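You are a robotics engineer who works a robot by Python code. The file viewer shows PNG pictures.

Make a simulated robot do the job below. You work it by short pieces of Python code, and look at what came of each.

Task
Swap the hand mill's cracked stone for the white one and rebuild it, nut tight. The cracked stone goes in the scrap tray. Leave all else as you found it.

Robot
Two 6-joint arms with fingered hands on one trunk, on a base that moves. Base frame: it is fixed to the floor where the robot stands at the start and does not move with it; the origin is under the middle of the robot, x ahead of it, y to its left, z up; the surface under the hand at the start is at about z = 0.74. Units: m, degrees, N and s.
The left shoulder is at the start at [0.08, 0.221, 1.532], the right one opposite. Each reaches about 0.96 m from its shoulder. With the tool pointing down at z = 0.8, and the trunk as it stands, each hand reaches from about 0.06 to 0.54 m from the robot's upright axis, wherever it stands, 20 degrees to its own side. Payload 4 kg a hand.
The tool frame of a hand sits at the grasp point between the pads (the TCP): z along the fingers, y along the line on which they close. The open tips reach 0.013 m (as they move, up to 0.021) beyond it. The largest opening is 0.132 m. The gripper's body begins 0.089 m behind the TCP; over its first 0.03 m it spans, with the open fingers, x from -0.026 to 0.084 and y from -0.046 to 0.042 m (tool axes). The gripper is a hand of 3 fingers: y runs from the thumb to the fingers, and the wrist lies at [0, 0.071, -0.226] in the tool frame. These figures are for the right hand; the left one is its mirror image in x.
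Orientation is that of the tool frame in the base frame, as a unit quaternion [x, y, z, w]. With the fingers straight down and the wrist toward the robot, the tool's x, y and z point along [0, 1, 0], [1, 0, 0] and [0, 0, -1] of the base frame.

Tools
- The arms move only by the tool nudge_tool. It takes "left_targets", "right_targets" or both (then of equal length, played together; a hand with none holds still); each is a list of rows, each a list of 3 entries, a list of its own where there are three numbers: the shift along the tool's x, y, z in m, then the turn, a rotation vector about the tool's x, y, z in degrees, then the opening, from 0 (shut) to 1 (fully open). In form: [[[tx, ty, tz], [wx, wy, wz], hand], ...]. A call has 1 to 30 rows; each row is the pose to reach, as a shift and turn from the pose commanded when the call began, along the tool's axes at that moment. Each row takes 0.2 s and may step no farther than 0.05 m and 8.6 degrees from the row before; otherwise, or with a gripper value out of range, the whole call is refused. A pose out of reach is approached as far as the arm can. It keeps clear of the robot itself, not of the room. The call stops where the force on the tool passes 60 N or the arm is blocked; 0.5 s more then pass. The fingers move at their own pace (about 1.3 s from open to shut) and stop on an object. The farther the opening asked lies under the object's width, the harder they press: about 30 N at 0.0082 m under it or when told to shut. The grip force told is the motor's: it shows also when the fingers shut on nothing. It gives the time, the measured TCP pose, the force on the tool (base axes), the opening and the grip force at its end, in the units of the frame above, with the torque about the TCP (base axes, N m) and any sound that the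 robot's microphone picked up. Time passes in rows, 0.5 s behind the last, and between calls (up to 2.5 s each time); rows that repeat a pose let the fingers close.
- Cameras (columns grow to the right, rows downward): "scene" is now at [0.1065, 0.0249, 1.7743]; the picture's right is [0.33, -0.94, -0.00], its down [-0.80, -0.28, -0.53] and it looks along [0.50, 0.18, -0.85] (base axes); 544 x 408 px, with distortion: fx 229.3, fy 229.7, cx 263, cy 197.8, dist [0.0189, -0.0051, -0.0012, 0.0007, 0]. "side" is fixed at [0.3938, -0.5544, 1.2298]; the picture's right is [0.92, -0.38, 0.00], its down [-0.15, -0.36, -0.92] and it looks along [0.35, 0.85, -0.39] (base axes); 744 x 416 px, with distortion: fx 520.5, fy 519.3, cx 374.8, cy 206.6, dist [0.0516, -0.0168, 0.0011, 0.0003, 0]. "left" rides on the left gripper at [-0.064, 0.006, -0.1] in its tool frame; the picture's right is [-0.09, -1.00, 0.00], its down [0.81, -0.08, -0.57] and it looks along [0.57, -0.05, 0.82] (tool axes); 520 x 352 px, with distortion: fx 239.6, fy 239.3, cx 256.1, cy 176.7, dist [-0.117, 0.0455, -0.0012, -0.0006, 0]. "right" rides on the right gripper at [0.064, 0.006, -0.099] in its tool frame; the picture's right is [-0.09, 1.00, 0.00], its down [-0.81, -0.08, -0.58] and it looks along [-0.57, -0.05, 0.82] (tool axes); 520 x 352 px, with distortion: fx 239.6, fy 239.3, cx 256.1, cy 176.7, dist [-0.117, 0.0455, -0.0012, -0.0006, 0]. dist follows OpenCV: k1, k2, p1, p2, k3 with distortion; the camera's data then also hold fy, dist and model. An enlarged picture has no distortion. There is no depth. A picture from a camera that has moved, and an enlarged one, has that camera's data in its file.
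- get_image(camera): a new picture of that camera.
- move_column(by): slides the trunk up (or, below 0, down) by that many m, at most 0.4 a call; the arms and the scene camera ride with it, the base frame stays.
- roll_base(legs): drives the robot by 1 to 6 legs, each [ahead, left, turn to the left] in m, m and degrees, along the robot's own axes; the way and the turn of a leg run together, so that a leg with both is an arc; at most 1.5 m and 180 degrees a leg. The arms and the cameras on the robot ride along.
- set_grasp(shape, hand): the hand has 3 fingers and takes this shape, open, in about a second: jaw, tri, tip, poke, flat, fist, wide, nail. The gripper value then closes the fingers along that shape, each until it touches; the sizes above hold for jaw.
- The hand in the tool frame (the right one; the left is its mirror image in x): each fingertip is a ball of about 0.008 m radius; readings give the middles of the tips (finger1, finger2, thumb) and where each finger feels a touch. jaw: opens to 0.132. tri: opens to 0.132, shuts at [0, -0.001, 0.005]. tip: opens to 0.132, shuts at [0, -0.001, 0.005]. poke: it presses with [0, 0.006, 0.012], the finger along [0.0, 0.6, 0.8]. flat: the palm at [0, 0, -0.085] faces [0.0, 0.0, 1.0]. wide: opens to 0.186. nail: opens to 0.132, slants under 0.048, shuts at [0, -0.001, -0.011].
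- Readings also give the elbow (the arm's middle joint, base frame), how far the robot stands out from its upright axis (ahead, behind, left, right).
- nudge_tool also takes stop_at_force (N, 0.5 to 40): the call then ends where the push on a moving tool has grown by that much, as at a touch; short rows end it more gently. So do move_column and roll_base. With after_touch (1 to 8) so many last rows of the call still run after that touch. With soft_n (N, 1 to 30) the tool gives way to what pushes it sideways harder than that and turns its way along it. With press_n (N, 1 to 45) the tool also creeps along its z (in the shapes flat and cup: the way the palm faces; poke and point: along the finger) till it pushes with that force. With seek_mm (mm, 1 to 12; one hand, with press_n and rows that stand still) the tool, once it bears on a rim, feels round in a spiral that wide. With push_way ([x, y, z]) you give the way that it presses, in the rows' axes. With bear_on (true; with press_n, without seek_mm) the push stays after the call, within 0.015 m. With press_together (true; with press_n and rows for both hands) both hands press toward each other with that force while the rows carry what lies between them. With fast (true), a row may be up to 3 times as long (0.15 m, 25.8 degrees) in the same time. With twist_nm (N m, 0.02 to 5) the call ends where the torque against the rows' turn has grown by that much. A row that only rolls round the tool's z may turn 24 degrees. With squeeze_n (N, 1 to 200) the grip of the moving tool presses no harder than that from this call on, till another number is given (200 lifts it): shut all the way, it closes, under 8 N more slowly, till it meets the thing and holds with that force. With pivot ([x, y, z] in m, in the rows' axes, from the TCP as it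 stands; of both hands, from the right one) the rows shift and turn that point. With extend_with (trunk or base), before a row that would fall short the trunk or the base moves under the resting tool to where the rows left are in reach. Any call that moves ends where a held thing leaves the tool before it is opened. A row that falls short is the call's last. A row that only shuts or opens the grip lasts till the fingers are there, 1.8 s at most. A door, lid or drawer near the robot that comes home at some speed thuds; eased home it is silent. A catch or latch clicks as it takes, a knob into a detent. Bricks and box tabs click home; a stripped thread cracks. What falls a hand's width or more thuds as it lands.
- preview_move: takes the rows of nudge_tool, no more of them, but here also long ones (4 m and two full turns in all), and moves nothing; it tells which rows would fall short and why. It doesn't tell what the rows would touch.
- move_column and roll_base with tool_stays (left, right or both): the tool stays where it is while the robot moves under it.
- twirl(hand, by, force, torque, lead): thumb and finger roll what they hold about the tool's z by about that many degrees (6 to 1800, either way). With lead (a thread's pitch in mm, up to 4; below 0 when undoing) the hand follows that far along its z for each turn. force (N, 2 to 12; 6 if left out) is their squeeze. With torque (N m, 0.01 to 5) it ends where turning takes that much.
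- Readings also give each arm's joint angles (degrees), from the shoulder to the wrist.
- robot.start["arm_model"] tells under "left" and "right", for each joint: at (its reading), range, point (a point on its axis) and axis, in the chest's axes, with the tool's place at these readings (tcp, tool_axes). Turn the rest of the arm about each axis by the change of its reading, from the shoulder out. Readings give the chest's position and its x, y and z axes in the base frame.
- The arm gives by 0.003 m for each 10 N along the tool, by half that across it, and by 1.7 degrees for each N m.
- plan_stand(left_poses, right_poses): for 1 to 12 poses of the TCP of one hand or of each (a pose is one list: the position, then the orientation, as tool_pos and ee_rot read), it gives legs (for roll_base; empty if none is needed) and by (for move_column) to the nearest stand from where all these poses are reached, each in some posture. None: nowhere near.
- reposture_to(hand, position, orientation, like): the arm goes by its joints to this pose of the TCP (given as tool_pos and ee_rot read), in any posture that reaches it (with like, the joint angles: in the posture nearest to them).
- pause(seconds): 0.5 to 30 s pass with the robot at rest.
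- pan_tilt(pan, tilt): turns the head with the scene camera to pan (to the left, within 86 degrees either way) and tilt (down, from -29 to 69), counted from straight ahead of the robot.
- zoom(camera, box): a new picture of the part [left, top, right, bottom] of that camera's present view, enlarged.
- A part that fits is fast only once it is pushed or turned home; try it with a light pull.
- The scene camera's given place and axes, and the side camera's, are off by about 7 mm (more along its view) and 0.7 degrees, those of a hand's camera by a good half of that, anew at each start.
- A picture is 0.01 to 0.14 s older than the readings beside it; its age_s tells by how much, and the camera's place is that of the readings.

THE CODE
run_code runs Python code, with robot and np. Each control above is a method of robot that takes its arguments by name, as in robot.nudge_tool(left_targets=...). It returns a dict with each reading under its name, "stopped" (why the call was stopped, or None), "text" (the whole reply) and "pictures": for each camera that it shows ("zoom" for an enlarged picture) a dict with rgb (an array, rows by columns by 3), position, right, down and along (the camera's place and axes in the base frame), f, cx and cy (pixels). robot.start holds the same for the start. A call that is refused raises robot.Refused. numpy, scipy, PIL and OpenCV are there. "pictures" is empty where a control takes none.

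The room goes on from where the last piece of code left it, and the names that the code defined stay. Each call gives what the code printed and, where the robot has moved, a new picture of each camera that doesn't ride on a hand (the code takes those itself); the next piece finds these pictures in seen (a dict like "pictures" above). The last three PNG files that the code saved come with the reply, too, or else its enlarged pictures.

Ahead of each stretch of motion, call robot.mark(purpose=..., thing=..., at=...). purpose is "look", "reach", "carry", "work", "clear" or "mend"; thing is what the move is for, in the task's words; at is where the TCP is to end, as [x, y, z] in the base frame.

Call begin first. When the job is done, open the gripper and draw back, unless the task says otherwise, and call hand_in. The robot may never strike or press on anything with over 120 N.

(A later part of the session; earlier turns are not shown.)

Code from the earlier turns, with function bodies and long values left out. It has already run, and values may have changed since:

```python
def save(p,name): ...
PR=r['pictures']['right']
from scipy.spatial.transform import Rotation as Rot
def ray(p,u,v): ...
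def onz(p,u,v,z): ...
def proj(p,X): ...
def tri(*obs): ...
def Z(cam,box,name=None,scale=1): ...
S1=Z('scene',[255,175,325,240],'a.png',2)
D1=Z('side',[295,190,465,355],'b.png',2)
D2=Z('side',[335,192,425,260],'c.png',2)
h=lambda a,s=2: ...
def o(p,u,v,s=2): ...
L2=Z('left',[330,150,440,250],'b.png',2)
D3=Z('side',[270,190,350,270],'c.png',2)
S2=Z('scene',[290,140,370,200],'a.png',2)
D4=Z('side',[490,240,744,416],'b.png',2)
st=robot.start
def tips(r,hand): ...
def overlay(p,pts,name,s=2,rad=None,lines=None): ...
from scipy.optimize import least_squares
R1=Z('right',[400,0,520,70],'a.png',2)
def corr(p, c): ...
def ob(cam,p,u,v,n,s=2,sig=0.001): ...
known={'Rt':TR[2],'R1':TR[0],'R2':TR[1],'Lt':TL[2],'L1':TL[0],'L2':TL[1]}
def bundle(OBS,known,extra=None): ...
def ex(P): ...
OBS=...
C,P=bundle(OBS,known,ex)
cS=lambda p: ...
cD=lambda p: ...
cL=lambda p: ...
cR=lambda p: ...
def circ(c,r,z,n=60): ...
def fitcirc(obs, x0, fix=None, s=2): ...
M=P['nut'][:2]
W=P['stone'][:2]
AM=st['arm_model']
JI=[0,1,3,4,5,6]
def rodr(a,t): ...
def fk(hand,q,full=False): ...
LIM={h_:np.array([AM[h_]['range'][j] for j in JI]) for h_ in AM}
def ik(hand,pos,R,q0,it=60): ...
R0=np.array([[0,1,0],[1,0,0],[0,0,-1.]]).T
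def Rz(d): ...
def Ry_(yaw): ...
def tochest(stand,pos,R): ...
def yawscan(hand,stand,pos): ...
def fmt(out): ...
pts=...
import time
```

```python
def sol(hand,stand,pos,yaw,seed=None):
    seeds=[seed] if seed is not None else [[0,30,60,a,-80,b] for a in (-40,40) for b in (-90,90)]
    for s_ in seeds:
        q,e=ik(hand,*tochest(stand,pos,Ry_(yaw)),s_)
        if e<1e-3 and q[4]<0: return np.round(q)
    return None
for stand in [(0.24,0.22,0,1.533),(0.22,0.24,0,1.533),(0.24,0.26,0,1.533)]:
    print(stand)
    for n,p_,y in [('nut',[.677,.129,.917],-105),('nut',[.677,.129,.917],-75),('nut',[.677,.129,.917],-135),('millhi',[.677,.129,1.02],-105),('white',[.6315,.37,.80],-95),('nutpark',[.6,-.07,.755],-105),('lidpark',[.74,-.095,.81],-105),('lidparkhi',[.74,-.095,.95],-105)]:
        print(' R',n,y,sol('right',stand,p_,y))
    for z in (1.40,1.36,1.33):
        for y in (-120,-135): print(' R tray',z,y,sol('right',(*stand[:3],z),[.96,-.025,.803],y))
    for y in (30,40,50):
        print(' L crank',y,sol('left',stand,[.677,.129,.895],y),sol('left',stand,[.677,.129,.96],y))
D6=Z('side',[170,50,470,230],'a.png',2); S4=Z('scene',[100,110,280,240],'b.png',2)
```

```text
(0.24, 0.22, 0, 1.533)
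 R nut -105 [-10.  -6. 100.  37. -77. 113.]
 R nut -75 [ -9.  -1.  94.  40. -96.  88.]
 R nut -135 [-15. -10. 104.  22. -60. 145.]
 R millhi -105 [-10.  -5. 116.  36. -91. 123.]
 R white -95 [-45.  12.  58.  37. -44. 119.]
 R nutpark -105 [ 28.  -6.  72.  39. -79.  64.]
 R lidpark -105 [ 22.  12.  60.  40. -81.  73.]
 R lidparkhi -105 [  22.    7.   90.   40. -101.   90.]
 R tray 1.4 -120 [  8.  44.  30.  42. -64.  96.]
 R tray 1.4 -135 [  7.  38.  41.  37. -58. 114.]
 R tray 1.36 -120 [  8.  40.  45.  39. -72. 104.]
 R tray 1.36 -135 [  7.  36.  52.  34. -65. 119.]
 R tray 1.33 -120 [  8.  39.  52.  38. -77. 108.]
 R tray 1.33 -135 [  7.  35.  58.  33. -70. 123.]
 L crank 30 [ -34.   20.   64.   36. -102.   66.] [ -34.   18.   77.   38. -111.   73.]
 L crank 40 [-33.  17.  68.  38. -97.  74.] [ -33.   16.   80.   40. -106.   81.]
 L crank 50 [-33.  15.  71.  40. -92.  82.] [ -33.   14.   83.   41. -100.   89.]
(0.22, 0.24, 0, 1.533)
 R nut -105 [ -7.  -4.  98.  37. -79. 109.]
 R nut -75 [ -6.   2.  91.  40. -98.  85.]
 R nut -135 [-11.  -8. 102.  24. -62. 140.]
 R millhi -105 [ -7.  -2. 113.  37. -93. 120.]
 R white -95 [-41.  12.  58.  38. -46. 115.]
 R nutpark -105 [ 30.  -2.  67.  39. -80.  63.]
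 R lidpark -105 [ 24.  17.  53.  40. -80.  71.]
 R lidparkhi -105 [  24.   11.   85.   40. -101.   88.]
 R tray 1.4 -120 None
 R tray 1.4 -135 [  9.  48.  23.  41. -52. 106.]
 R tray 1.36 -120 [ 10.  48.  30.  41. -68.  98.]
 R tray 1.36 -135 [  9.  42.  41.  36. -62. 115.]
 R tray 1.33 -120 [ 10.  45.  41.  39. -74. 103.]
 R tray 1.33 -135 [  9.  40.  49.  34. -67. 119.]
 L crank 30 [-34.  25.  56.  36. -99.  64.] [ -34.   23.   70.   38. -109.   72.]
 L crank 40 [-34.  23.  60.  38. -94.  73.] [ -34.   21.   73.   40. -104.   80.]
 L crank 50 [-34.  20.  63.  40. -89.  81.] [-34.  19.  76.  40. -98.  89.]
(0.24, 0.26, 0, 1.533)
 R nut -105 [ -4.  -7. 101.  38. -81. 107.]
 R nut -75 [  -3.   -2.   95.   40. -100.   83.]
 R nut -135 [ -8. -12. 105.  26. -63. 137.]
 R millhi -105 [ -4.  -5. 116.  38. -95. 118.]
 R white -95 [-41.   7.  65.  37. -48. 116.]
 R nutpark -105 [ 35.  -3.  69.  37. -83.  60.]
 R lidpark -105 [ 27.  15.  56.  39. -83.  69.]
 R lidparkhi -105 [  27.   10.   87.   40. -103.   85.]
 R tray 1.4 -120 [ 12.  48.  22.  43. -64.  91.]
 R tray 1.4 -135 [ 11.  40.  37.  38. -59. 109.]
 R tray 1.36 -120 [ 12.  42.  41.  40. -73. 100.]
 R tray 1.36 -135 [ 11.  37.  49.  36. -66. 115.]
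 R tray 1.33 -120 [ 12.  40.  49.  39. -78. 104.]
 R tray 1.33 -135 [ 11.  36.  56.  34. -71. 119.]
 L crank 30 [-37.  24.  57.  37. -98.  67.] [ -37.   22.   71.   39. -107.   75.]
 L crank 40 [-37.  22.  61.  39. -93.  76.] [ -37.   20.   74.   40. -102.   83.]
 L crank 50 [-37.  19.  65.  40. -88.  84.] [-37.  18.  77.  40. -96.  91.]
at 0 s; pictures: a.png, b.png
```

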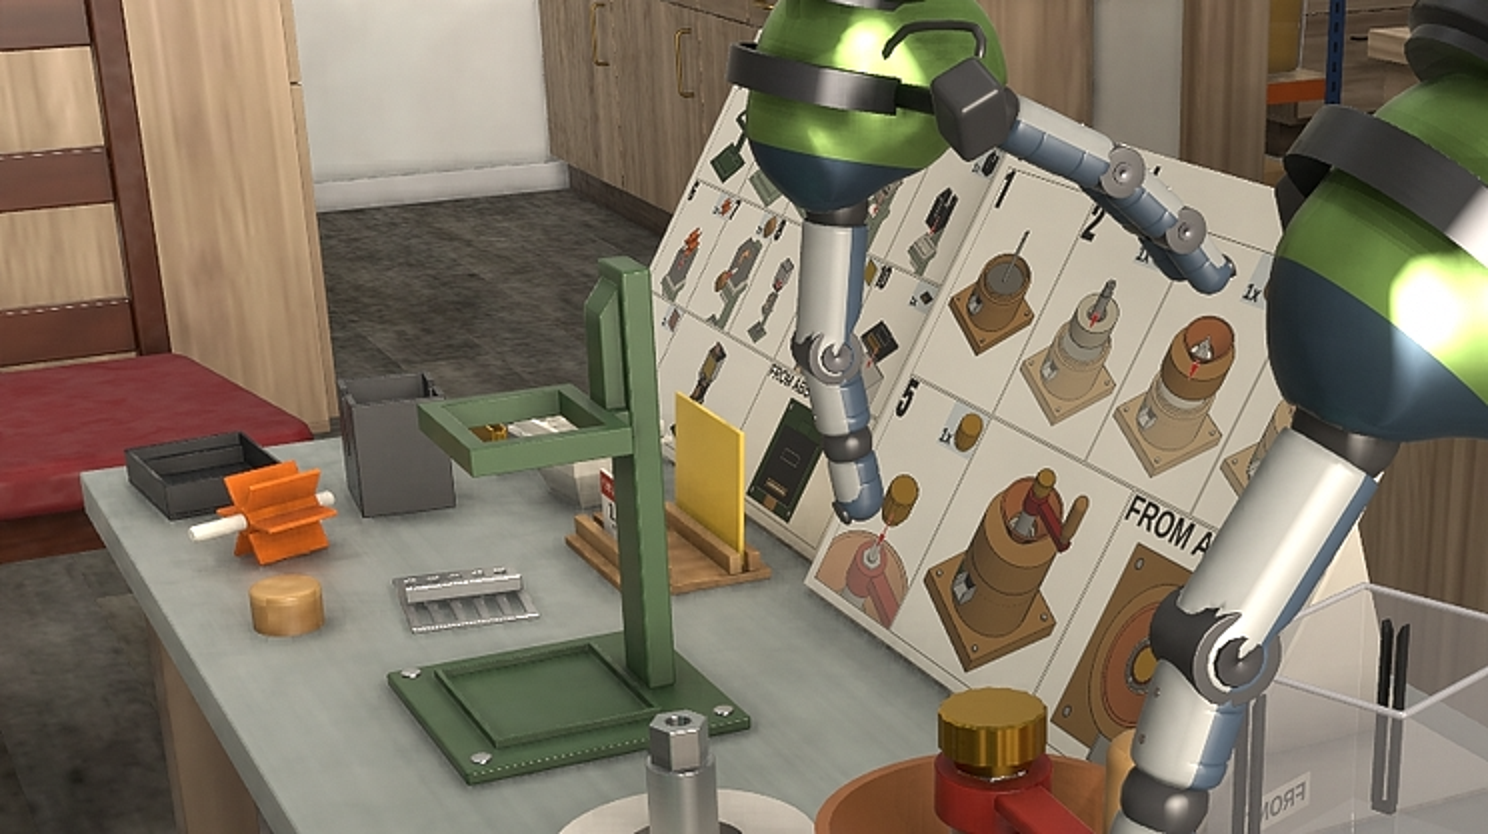

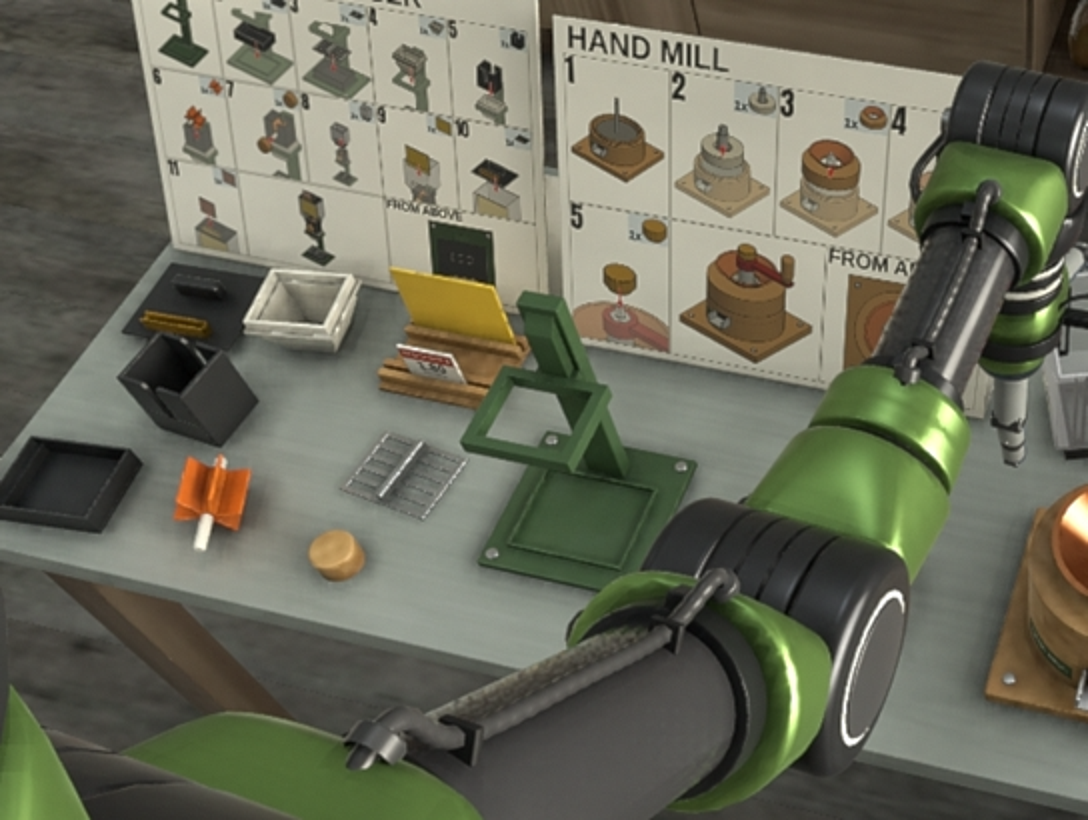

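```python
print('green top',tri(o(cD(D6),622,262),o(cS(S4),540,300)))
print('board',tri(o(cD(D6),808,580),o(cS(S4),561,343)))
from scipy.spatial.transform import Slerp
LAST=dict(st); GR={'left':1.0,'right':1.0}
def upd(r):
    for k,v in r.items():
        if k not in('pictures',): LAST[k]=v
    return r
def pose(hand): return np.array(LAST[hand+'_tool_pos'],float),Rot.from_quat(LAST[hand+'_ee_rot']).as_matrix()
def qnow(hand): return np.array([LAST[hand+'_joint angles'][j] for j in JI],float)
def chest():
    A=np.array(LAST['chest axes'],float).T; U,_,Vt=np.linalg.svd(A); return np.array(LAST['chest position'],float),U@Vt
def fkw(hand,q):
    c,A=chest(); p,R=fk(hand,q); return c+A@p,A@R
def ikw(hand,pos,R,q0):
    c,A=chest(); return ik(hand,A.T@(np.array(pos)-c),A.T@R,q0)
def yawof(R): return np.degrees(np.arctan2(R[1,1],R[0,1]))
def torows(hand,poses):
    p0,Rc=pose(hand)
    return [[(Rc.T@(p-p0)).tolist(),np.degrees(Rot.from_matrix(Rc.T@R).as_rotvec()).tolist(),float(np.clip(g,0,1))] for p,R,g in poses]
def dense(hand,wps,blend=0.04):
    # wps: list of (pos, R or yaw or None, grip or None); straight legs with rounded corners
    p0,Rc=pose(hand); Ps=[p0];Rs=[Rc];Gs=[GR[hand]]
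    for w in wps:
        Ps.append(np.array(w[0],float)); R=w[1] if len(w)>1 else None
        Rs.append(Rs[-1] if R is None else (Ry_(R) if np.isscalar(R) else R)); Gs.append(Gs[-1] if len(w)<3 or w[2] is None else w[2])
    Ps=np.array(Ps); rv=np.array([Rot.from_matrix(R@Rc.T).as_rotvec() for R in Rs])
    L=[max(np.linalg.norm(Ps[i+1]-Ps[i]),0.3*np.linalg.norm(rv[i+1]-rv[i]),1e-4) for i in range(len(wps))]
    V=np.c_[Ps,rv,Gs]; pts=[V[0]]
    for i in range(1,len(V)-1):
        b=blend[i-1] if not np.isscalar(blend) else blend
        a=V[i]+(V[i-1]-V[i])*min(b/L[i-1],0.5 if i>1 else 0.95); c=V[i]+(V[i+1]-V[i])*min(b/L[i],0.5 if i<len(V)-2 else 0.95)
        for t in np.linspace(0,1,15): pts.append((1-t)**2*a+2*t*(1-t)*V[i]+t*t*c)
    pts.append(V[-1]); pts=np.array(pts)
    return pts,Rc
def timeit(pts,v=0.04,w=7.5,n=None,ramp=2.0):
    d=np.maximum(np.linalg.norm(np.diff(pts[:,:3],axis=0),axis=1)/v,np.degrees(np.linalg.norm(np.diff(pts[:,3:6],axis=0),axis=1))/w)+1e-9
    s=np.r_[0,np.cumsum(d)]; S=s[-1]
    def prof(n):
        k=np.arange(n)+0.5; vv=np.minimum(1,np.minimum(k,n-k)/ramp); return vv
    if n is None:
        n=1
        while prof(n).sum()<S: n+=1
    vv=prof(n); ss=np.cumsum(vv)/vv.sum()*S
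    return np.array([[np.interp(x,s,pts[:,j]) for j in range(7)] for x in ss])
def plan(hand,wps,v=0.04,w=7.5,blend=0.04,n=None,ramp=2.0):
    pts,Rc=dense(hand,wps,blend); T=timeit(pts,v,w,n,ramp)
    return [(t[:3],Rot.from_rotvec(t[3:6]).as_matrix()@Rc,t[6]) for t in T]
def planq(hand,qs,g=None,n=None,v=0.04,w=7.5):
    q0=qnow(hand); p0,Rc=pose(hand); pf,Rf=fkw(hand,q0); pts=[]
    g=GR[hand] if g is None else g
    for t in np.linspace(0,1,60):
        p,R=fkw(hand,q0+(np.array(qs)-q0)*t)
        pts.append(np.r_[p+(p0-pf)*(1-t),Rot.from_matrix(R@Rc.T).as_rotvec()-(1-t)*Rot.from_matrix(Rf@Rc.T).as_rotvec(),GR[hand]+(g-GR[hand])*t])
    T=timeit(np.array(pts),v,w,n)
    return [(t[:3],Rot.from_rotvec(t[3:6]).as_matrix()@Rc,t[6]) for t in T]
def check(hand,poses,show=False):
    q=qnow(hand); worst=0; Q=[]
    for p,R,g in poses:
        q,e=ikw(hand,p,R,q); worst=max(worst,e); Q.append(q)
        if show: print(np.round(p,3),round(yawof(R)),round(np.degrees(np.arccos(min(1,-R[2,2])))),np.round(q),round(e,4))
    Q=np.array(Q); print(hand,len(poses),'rows, worst',round(worst,4),'min',np.round(Q.min(0)),'max',np.round(Q.max(0)))
    return worst
def brief(r,hands=('left','right')):
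    print('t',r.get('t'),'stopped',r.get('stopped'))
    for hd in hands:
        if hd+'_tool_pos' in r:
            p,R=pose(hd); print(' ',hd,p,'yaw %.1f'%yawof(R),'z',R[:,2],'F',LAST[hd+'_contact_force'],'T',LAST[hd+'_torque'],'w',LAST[hd+'_grip_width'],'gf',LAST[hd+'_finger_force'])
    for ln in r['text'].split('\n'):
        k=ln.split(':')[0]
        if not any(k.endswith(s_) for s_ in('tool_pos','ee_rot','contact_force','_torque','grip_width','finger_force','_shape','fingertips','joint angles','elbow','chest position','chest axes','stands out','head pan, tilt','(down, up)','heading')) and k!='t': print('  |',ln)
def run(left=None,right=None,quiet=False,**kw):
    a={}
    if left: a['left_targets']=torows('left',left)
    if right: a['right_targets']=torows('right',right)
    r=upd(robot.nudge_tool(**a,**kw))
    if left: GR['left']=left[-1][2]
    if right: GR['right']=right[-1][2]
    if not quiet: brief(r,[k for k,v in(('left',left),('right',right)) if v])
    return r
def prev(left=None,right=None):
    a={}
    if left: a['left_targets']=torows('left',left)
    if right: a['right_targets']=torows('right',right)
    print(robot.preview_move(**a)['text'])
DR=np.array([0.24+0.0036,0.24+0.0016,0])
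qr,e=ikw('right',np.array([0.677,0.129,1.00])-DR,Ry_(-105),[-5,-5,112,38,-92,118]); print(qr,e)
ql=[0,16,88,40,-106,85]; pl,Rl=fkw('left',ql); print(pl+DR,yawof(Rl),Rl[:,2])
PRr=planq('right',qr); PLl=planq('left',ql,n=len(PRr))
check('right',PRr,True); check('left',PLl,True); prev(PLl,PRr)
```

```text
green top (array([0.6819, 0.615 , 0.9727]), [0.0008, 0.0008])
board (array([0.808 , 0.7358, 0.7447]), [0.003, 0.003])
[ -6.8639  -5.6143 113.5589  36.6266 -90.4765 117.9998] 2.091733763259947e-07
[0.8063 0.395  1.0023] 76.00754696838476 [ 0.0862  0.0073 -0.9962]
[ 0.666 -0.157  1.002] -1 1 [  -6.   66.    2.    4. -103.    7.] 0.0037
[ 0.668 -0.158  0.992] -6 4 [  -6.   59.   10.    6. -106.   12.] 0.0005
[ 0.669 -0.159  0.98 ] -12 7 [  -5.   78.    3.  159. -115. -172.] 0.8938
[ 0.667 -0.16   0.97 ] -18 10 [  -4.   69.    3.  154. -115. -172.] 0.8883
[ 0.662 -0.162  0.962] -25 12 [  -3.   68.    3.  145. -115. -172.] 0.8896
[ 0.654 -0.162  0.956] -32 14 [  -4.   68.    3.  126. -115. -172.] 0.8745
[ 0.644 -0.162  0.951] -39 16 [ -10.   68.    3.   62. -113. -172.] 0.7955
[ 0.631 -0.162  0.947] -46 17 [ -15.   56.   22.   22.  -91. -172.] 0.7315
[ 0.615 -0.161  0.946] -53 17 [ -12.   65.    4.   28.  -81. -172.] 0.6924
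[ 0.597 -0.158  0.946] -60 17 [ -12.   64.    5.   30.  -74. -172.] 0.6713
[ 0.578 -0.155  0.948] -68 16 [ -13.   51.   26.   25.  -79. -172.] 0.6222
[ 0.556 -0.151  0.951] -75 14 [ -13.   34.   57.   26.  -90. -172.] 0.5591
[ 0.533 -0.145  0.957] -81 12 [ -12.   26.   71.   28.  -92. -172.] 0.5154
[ 0.51  -0.139  0.964] -88 10 [ -11.   20.   83.   30.  -93. -172.] 0.4748
[ 0.485 -0.131  0.974] -94 7 [ -10.   14.   92.   32.  -94. -172.] 0.4359
[ 0.459 -0.122  0.986] -99 4 [ -10.    8.  101.   34.  -93. -172.] 0.3982
[ 0.44  -0.115  0.996] -104 1 [  -9.    4.  107.   35.  -93. -172.] 0.3705
[ 0.433 -0.113  1.   ] -105 0 [  -9.    3.  109.   36.  -92. -172.] 0.3615
right 18 rows, worst 0.8938 min [ -15.    3.    2.    4. -115. -172.] max [ -3.  78. 109. 159. -74.  12.]
[0.727 0.22  1.007] 1 29 [   0.   37.   56.    1. -104.    1.] 0.0001
[0.724 0.219 1.006] 6 29 [   0.   36.   57.    2. -104.    5.] 0.0
[0.718 0.217 1.005] 11 29 [   0.   35.   59.    5. -105.   10.] 0.0
[0.712 0.215 1.003] 17 29 [   0.   34.   62.    7. -105.   15.] 0.0
[0.705 0.213 1.002] 22 29 [   0.   32.   64.   10. -105.   20.] 0.0
[0.698 0.21  1.001] 28 28 [   0.   31.   66.   12. -105.   26.] 0.0
[0.689 0.207 1.   ] 33 27 [   0.   30.   68.   15. -105.   31.] 0.0
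[0.68  0.204 0.998] 38 26 [   0.   28.   70.   17. -105.   36.] 0.0
[0.669 0.201 0.997] 43 25 [   0.   27.   72.   20. -105.   41.] 0.0
[0.658 0.196 0.997] 48 23 [   0.   26.   74.   22. -105.   47.] 0.0
[0.647 0.192 0.996] 52 21 [   0.   24.   76.   25. -106.   52.] 0.0
[0.634 0.187 0.996] 57 19 [   0.   23.   78.   27. -106.   58.] 0.0
[0.621 0.181 0.996] 61 16 [   0.   21.   80.   30. -106.   63.] 0.0
[0.607 0.175 0.997] 65 14 [   0.   20.   82.   32. -106.   69.] 0.0
[0.593 0.168 0.998] 69 11 [   0.   19.   84.   35. -106.   74.] 0.0
[0.578 0.161 1.   ] 72 8 [   0.   17.   86.   37. -106.   79.] 0.0
[0.567 0.155 1.002] 75 6 [   0.   16.   87.   39. -106.   84.] 0.0
[0.563 0.153 1.002] 76 5 [  -0.   16.   88.   40. -106.   85.] 0.0001
left 18 rows, worst 0.0001 min [  -0.   16.   56.    1. -106.    1.] max [   0.   37.   88.   40. -104.   85.]
every row is in reach
left fingertips at the last pose, as now bent (base frame): [[0.592, 0.223, 1.001], [0.568, 0.228, 0.999], [0.544, 0.081, 0.997]]
right fingertips at the last pose, as now bent (base frame): [[0.422, -0.186, 0.996], [0.399, -0.18, 0.996], [0.449, -0.039, 0.997]]
at 0 s; pictures: scene, side
```

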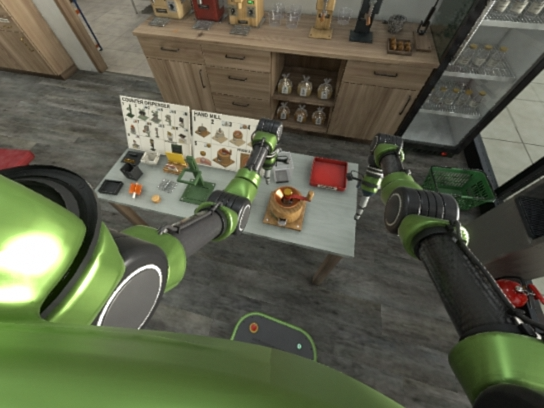

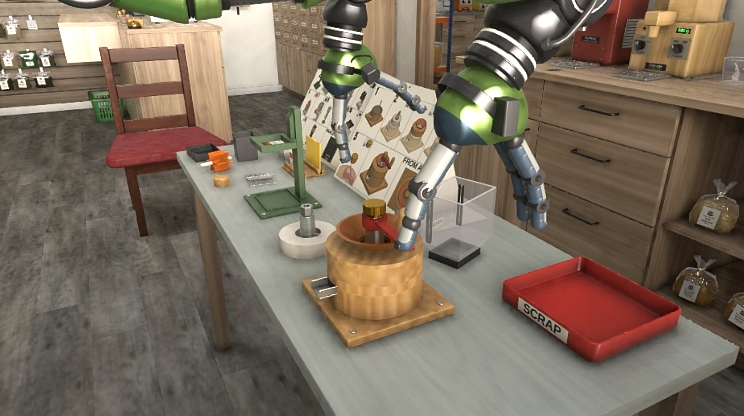

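```python
def check(hand,poses,show=False):
    q=qnow(hand); worst=0; Q=[]; keep=LIM[hand].copy(); LIM[hand]=keep+np.array([-30,30])
    p0,Rc=pose(hand); pf,Rf=fkw(hand,q)
    for p,R,g in poses:
        q,e=ikw(hand,p+(pf-p0),R,q); worst=max(worst,e); Q.append(q)
        if show: print(np.round(p,3),round(yawof(R)),round(np.degrees(np.arccos(min(1,-R[2,2])))),np.round(q),round(e,4))
    LIM[hand]=keep
    Q=np.array(Q); print(hand,len(poses),'rows, worst',round(worst,4),'min',np.round(Q.min(0)),'max',np.round(Q.max(0)))
    return worst
ql,e=ikw('left',np.array([0.69,0.40,1.01])-DR,Ry_(90),[0,5,105,40,-106,100]); print(ql,e)
PLl=planq('left',ql,n=len(PRr))
check('right',PRr); check('left',PLl,True); prev(PLl,PRr)
```

```text
[   1.3695   -0.9241  110.353    41.8548 -105.6224  101.7726] 8.14930241718701e-06
right 18 rows, worst 0.0001 min [  -7.   -6.   19.    5. -114.    8.] max [ -6.  56. 115.  37. -91. 119.]
[0.726 0.22  1.006] 2 29 [   0.   36.   58.    1. -106.    1.] 0.0001
[0.72  0.221 1.004] 7 29 [   0.   34.   61.    2. -106.    6.] 0.0
[0.71  0.221 1.001] 13 30 [   0.   32.   64.    5. -106.   12.] 0.0
[0.699 0.221 0.998] 20 30 [   0.   30.   67.    8. -106.   18.] 0.0
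[0.687 0.22  0.995] 27 30 [   0.   28.   71.   10. -106.   24.] 0.0
[0.673 0.219 0.993] 33 29 [   0.   25.   74.   13. -106.   31.] 0.0
[0.658 0.218 0.991] 39 28 [   1.   23.   77.   15. -106.   37.] 0.0
[0.642 0.216 0.989] 45 26 [   1.   20.   81.   18. -106.   43.] 0.0
[0.624 0.213 0.988] 51 25 [   1.   18.   84.   20. -106.   50.] 0.0
[0.605 0.209 0.987] 57 23 [   1.   16.   87.   23. -106.   56.] 0.0
[0.585 0.204 0.987] 62 20 [   1.   13.   91.   26. -106.   63.] 0.0
[0.564 0.199 0.988] 67 18 [   1.   11.   94.   28. -106.   69.] 0.0
[0.542 0.192 0.99 ] 72 15 [   1.    8.   98.   31. -106.   76.] 0.0
[0.519 0.185 0.993] 77 11 [   1.    6.  101.   34. -106.   82.] 0.0
[0.495 0.177 0.997] 81 8 [   1.    4.  105.   37. -106.   89.] 0.0
[0.471 0.168 1.003] 86 4 [   1.    1.  108.   39. -106.   96.] 0.0
[0.453 0.161 1.008] 89 1 [   1.   -1.  111.   41. -106.  101.] 0.0
[0.446 0.158 1.01 ] 90 0 [   1.   -1.  112.   42. -106.  102.] 0.0001
left 18 rows, worst 0.0001 min [   0.   -1.   58.    1. -106.    1.] max [   1.   36.  112.   42. -106.  102.]
every row is in reach
left fingertips at the last pose, as now bent (base frame): [[0.457, 0.233, 1.006], [0.433, 0.233, 1.006], [0.445, 0.084, 1.007]]
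right fingertips at the last pose, as now bent (base frame): [[0.422, -0.186, 0.996], [0.399, -0.18, 0.996], [0.449, -0.039, 0.997]]
at 0 s; pictures: scene, side
```

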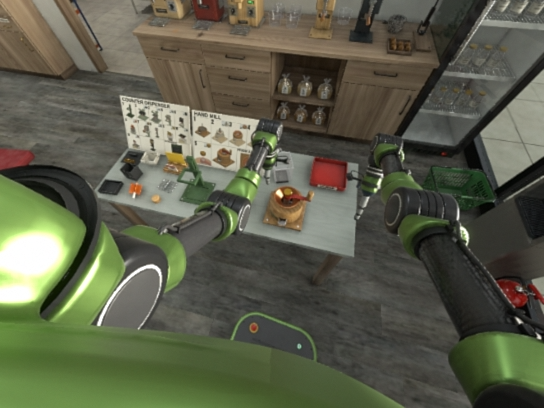

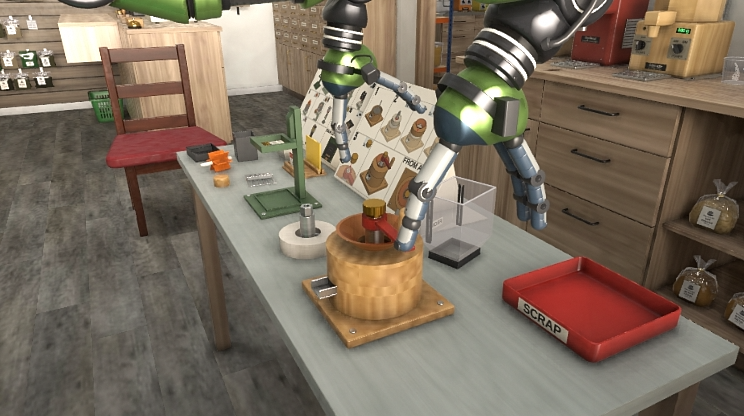

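```python
robot.mark(purpose='reach',thing='nut of the hand mill',at=[0.677,0.129,1.0])
r=run(PLl,PRr)
r=upd(robot.roll_base(legs=[[0.243,0.242,0.1]])); brief(r); print(r['text'])
```

```text
t 4.8 stopped None
  left [0.4445 0.1582 1.0114] yaw 89.8 z [-0.002  0.002 -1.   ] F [0.4, 0.0, -0.8] T [-0.01, 0.01, -0.05] w 0.1319 gf 0.0
  right [ 0.4287 -0.112   1.0005] yaw -104.9 z [ 0.0025  0.0037 -1.    ] F [-0.4, 0.0, 0.3] T [0.0, 0.03, -0.05] w 0.1317 gf 0.0
  | left joints allow a turn about the tool's z of: [10.0, -70.0]
  | right joints allow a turn about the tool's z of: [50.0, -40.0]
t 8.0 stopped None
  left [0.687  0.4016 1.0121] yaw 90.0 z [ 0.     0.002 -1.   ] F [-0.8, 0.5, -0.7] T [0.0, -0.02, -0.04] w 0.1319 gf 0.1
  right [0.672  0.1306 1.0025] yaw -104.8 z [ 0.0025  0.0037 -1.    ] F [0.7, 0.2, -0.3] T [0.0, 0.01, 0.01] w 0.1317 gf 0.1
t: 8.0
left_tool_pos: [0.687, 0.4016, 1.0121]
left_ee_rot: [0.0, 1.0, 0.001, 0.0]
left_contact_force: [-0.8, 0.5, -0.7]
left_torque: [0.0, -0.02, -0.04]
left_grip_width: 0.1319
left_finger_force: 0.1
left_shape: jaw
left_fingertips: [[-0.0118, 0.075, 0.0047], [0.0121, 0.0743, 0.0052], [0.0003, -0.0754, 0.0043]]
left_joint angles: [1.2, -1.3, 0.0, 111.2, 41.8, -105.9, 102.1]
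left_elbow: [0.3559, 0.4613, 1.1564]
right_tool_pos: [0.672, 0.1306, 1.0025]
right_ee_rot: [0.992, -0.129, 0.001, -0.002]
right_contact_force: [0.7, 0.2, -0.3]
right_torque: [0.0, 0.01, 0.01]
right_grip_width: 0.1317
right_finger_force: 0.1
right_shape: jaw
right_fingertips: [[0.0118, 0.0742, 0.0053], [-0.0122, 0.0736, 0.0045], [0.0004, -0.0758, 0.0039]]
right_joint angles: [-7.0, -6.7, 0.0, 115.1, 36.7, -90.5, 118.3]
right_elbow: [0.3205, 0.0186, 1.1543]
trunk travel left (down, up): [-0.785, 0.055]
robot x, y, heading: [0.2432, 0.2422, 0.1]
stands out: [0.534, 0.29, 0.294, 0.301]
chest position: [0.2463, 0.2404, 1.5317]
chest axes: [[1.0, 0.0036, -0.001], [-0.0036, 1.0, 0.0003], [0.001, -0.0003, 1.0]]
head pan, tilt: [19.4, 57.5]
at 8 s; pictures: scene, side
```

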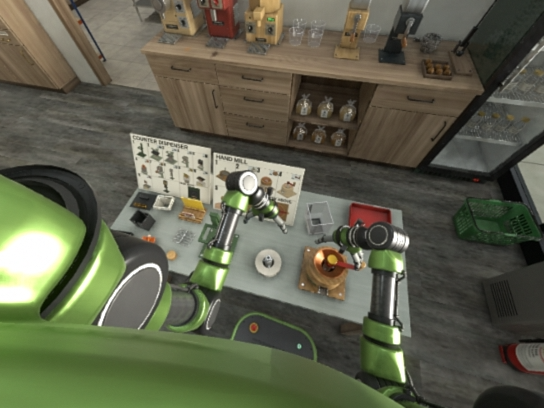

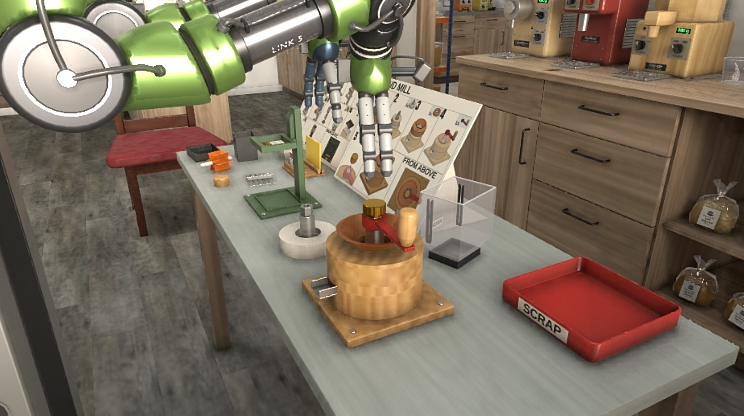

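```python
PR2=robot.get_image(camera='right')['pictures']['right']; PL2=robot.get_image(camera='left')['pictures']['left']
overlay(cR(PR2),np.r_[tips(LAST,'right')],'a.png',3,0.008,lines=[circ(M,0.0185,0.9196),circ(M,0.061,0.877),circ(M,0.078,0.852)])
overlay(cL(PL2),np.r_[tips(LAST,'left')],'b.png',3,0.008,lines=[circ(W,0.0585,0.770),circ(W,0.006,0.8285)])
S5=Z('scene',[245,225,375,310]); overlay(cS(S5),None,'c.png',3,lines=[circ(M,0.0185,0.9196),circ(M,0.061,0.877),circ(W,0.0585,0.770),circ(W,0.006,0.8285)])
```

```text
at 8 s; pictures: a.png, b.png, c.png
```

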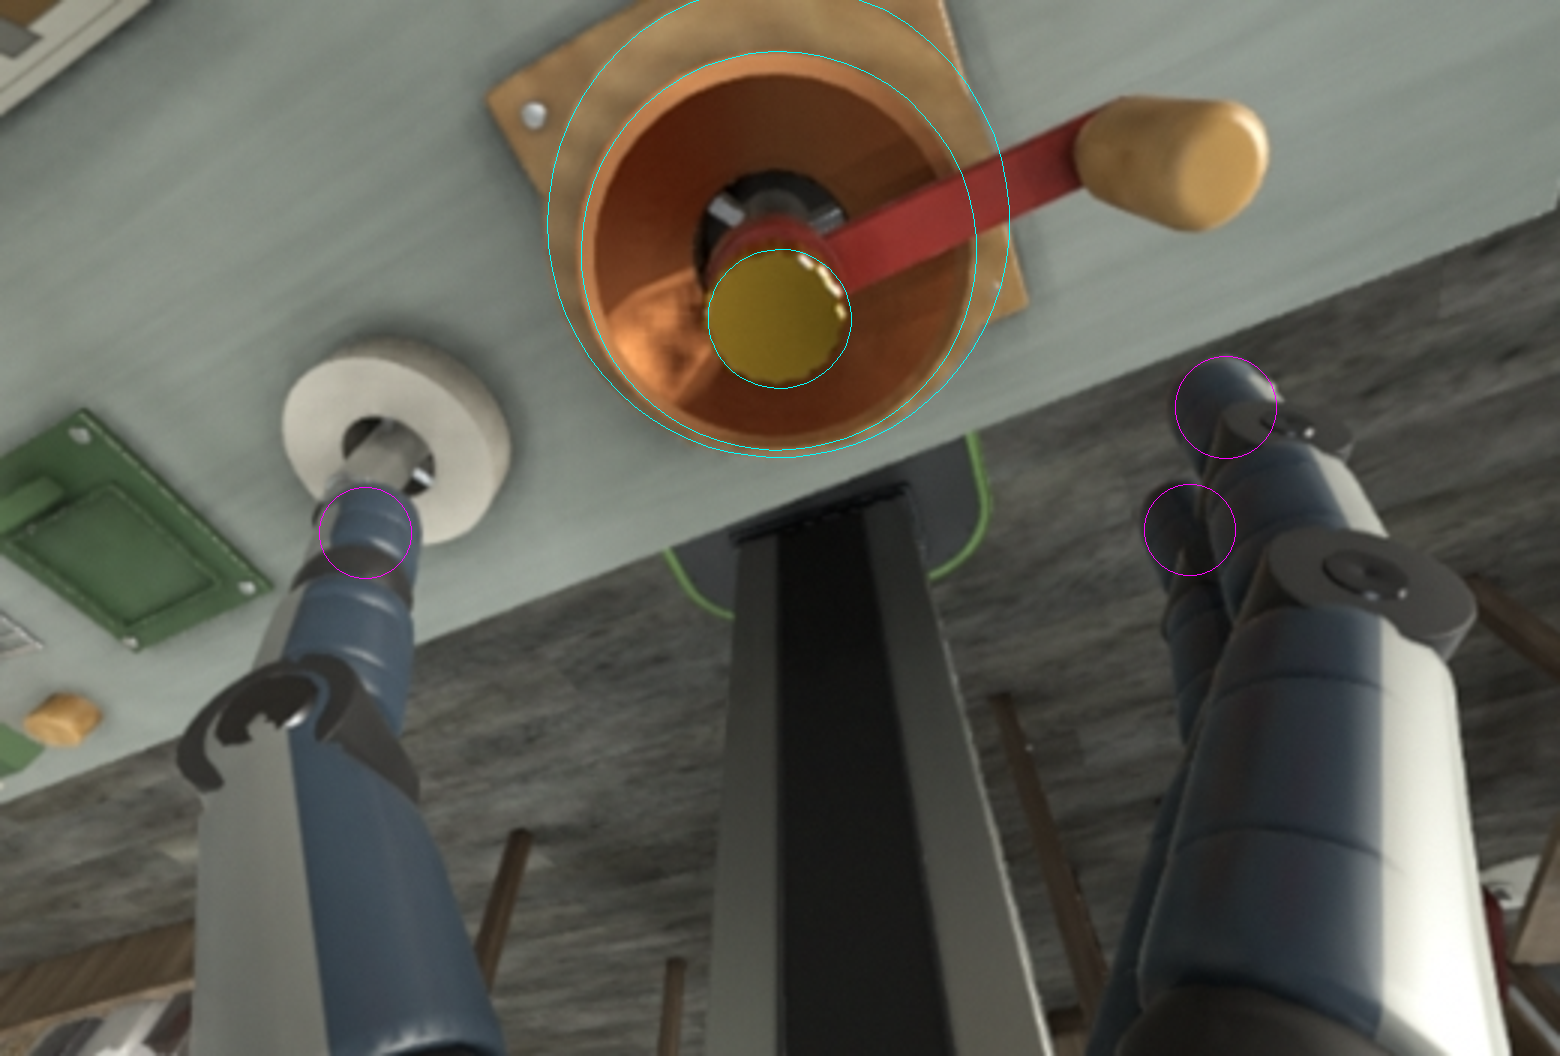

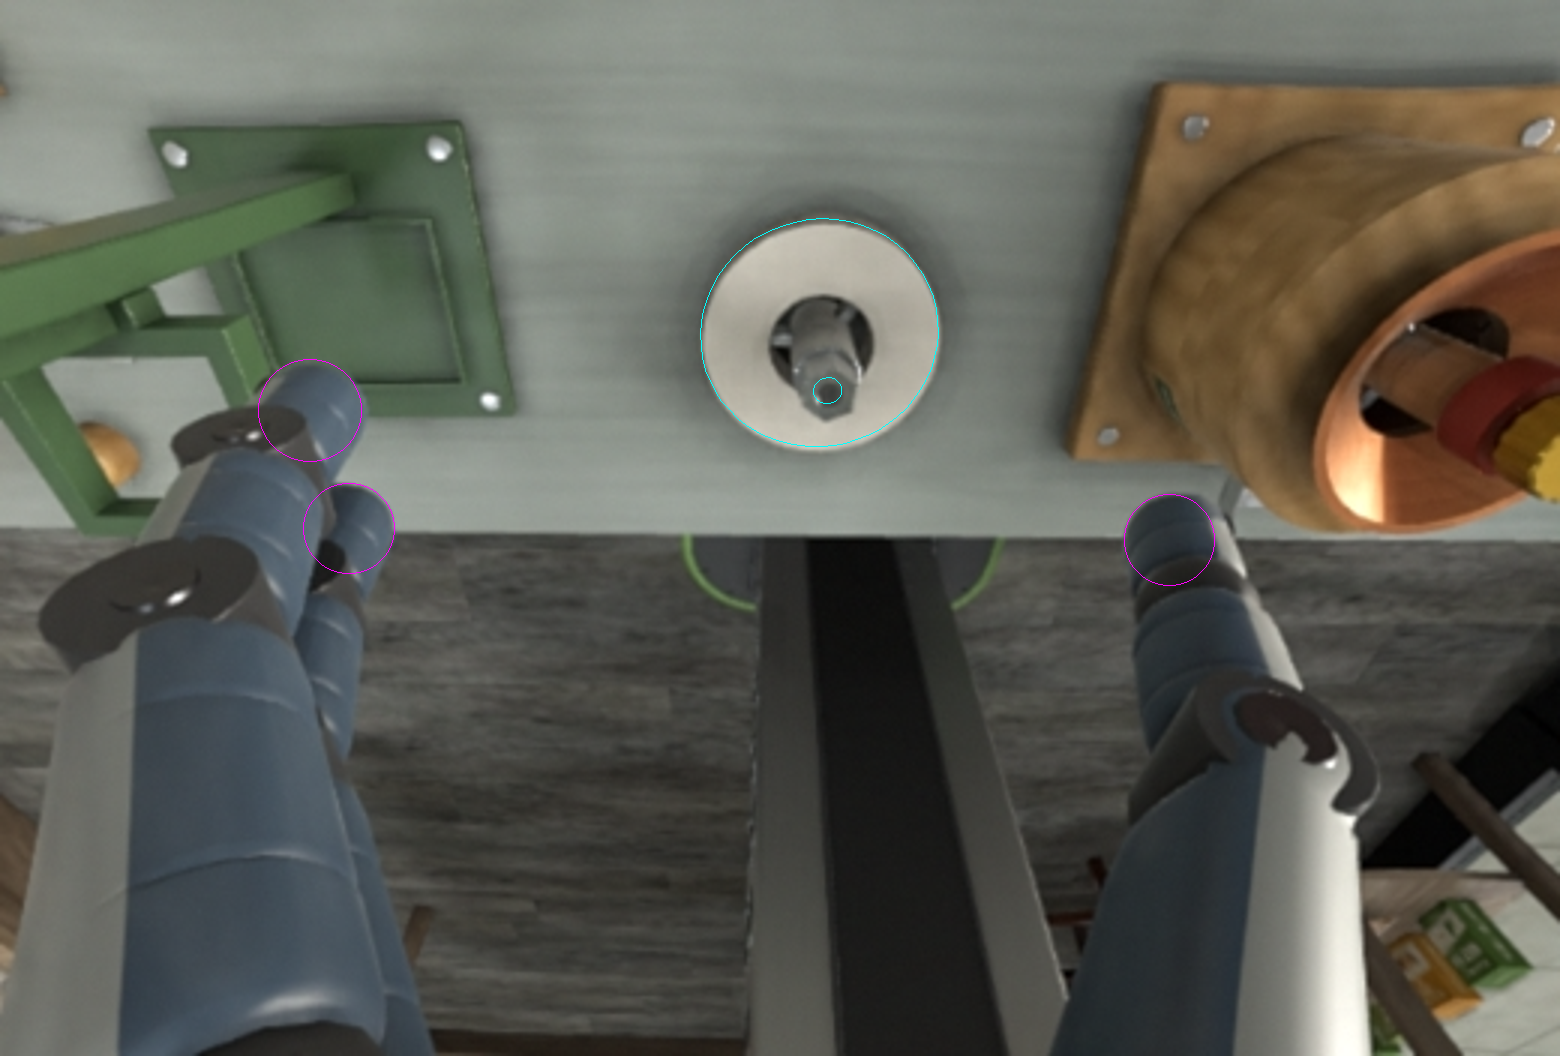

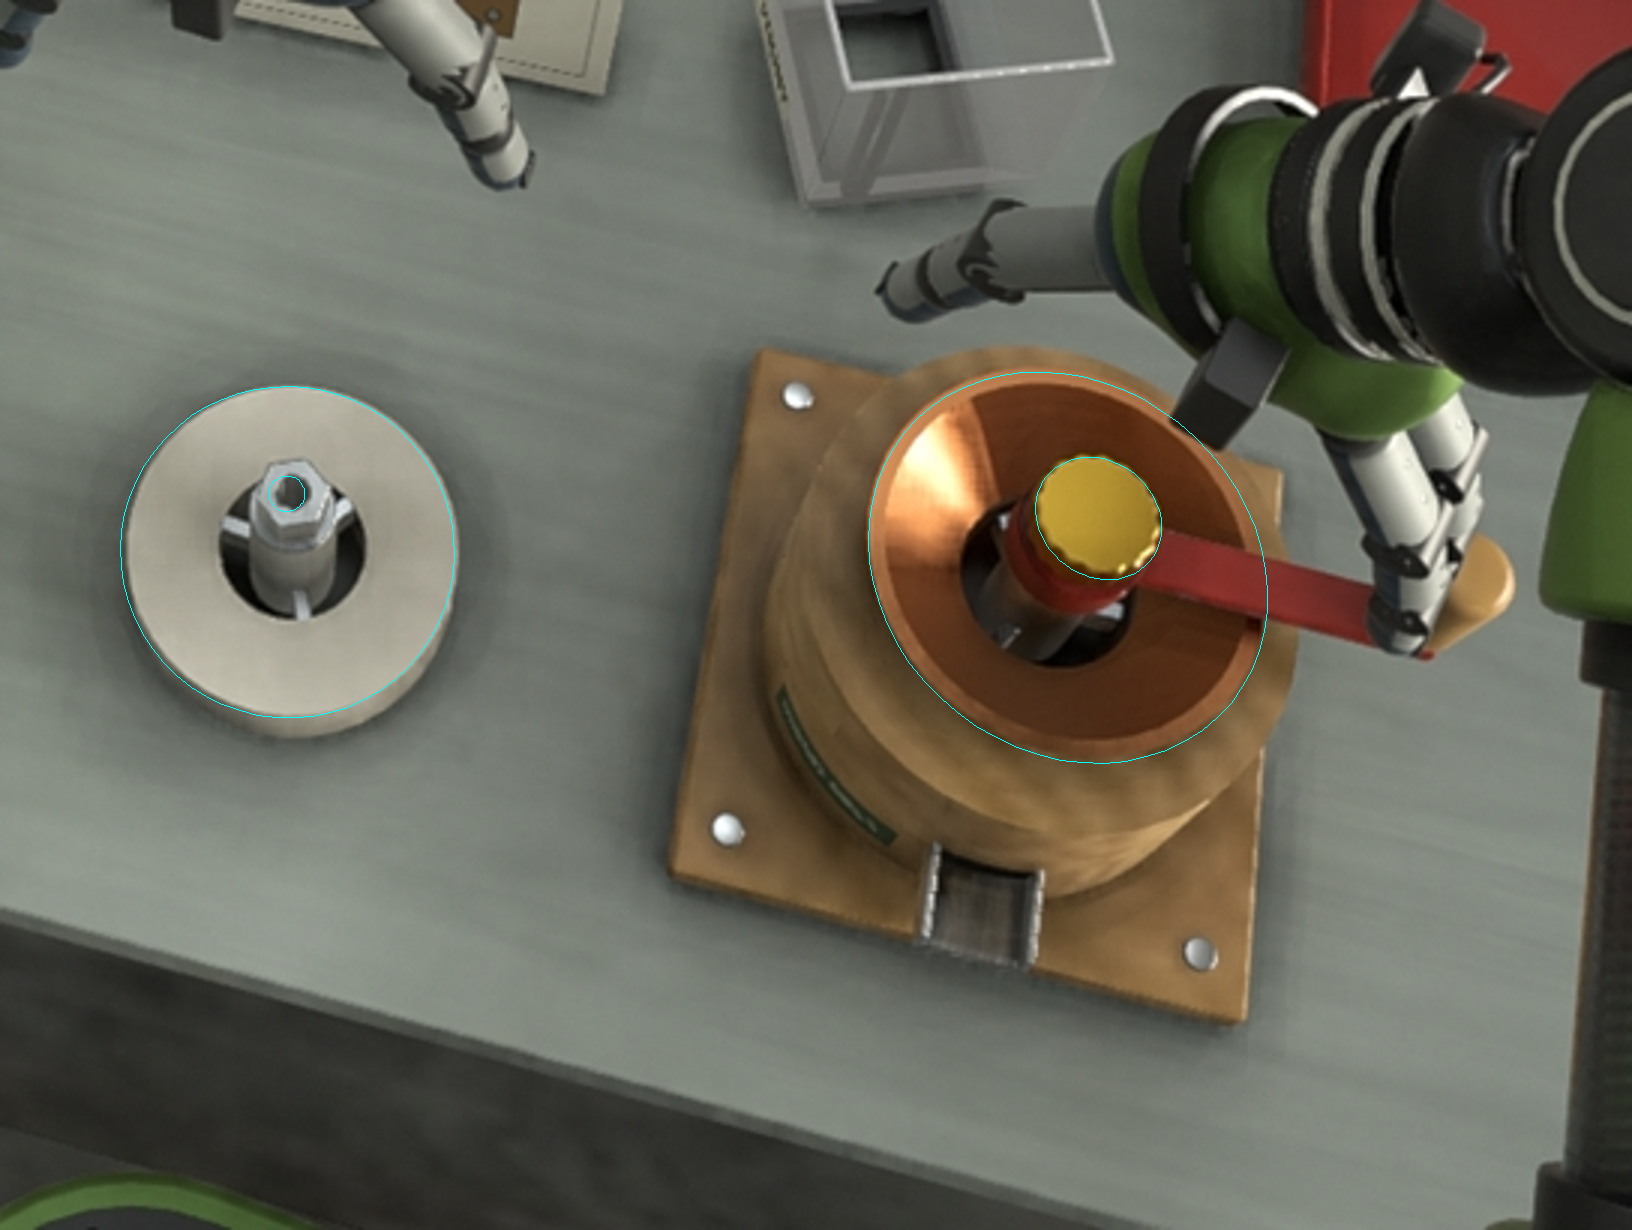

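```python
R2=Z('right',[150,10,350,150],'a.png',2)
L3=Z('left',[230,70,320,155],'b.png',2)
D7=Z('side',[340,140,430,260],'c.png',2)
```

```text
at 8 s; pictures: a.png, b.png, c.png
```

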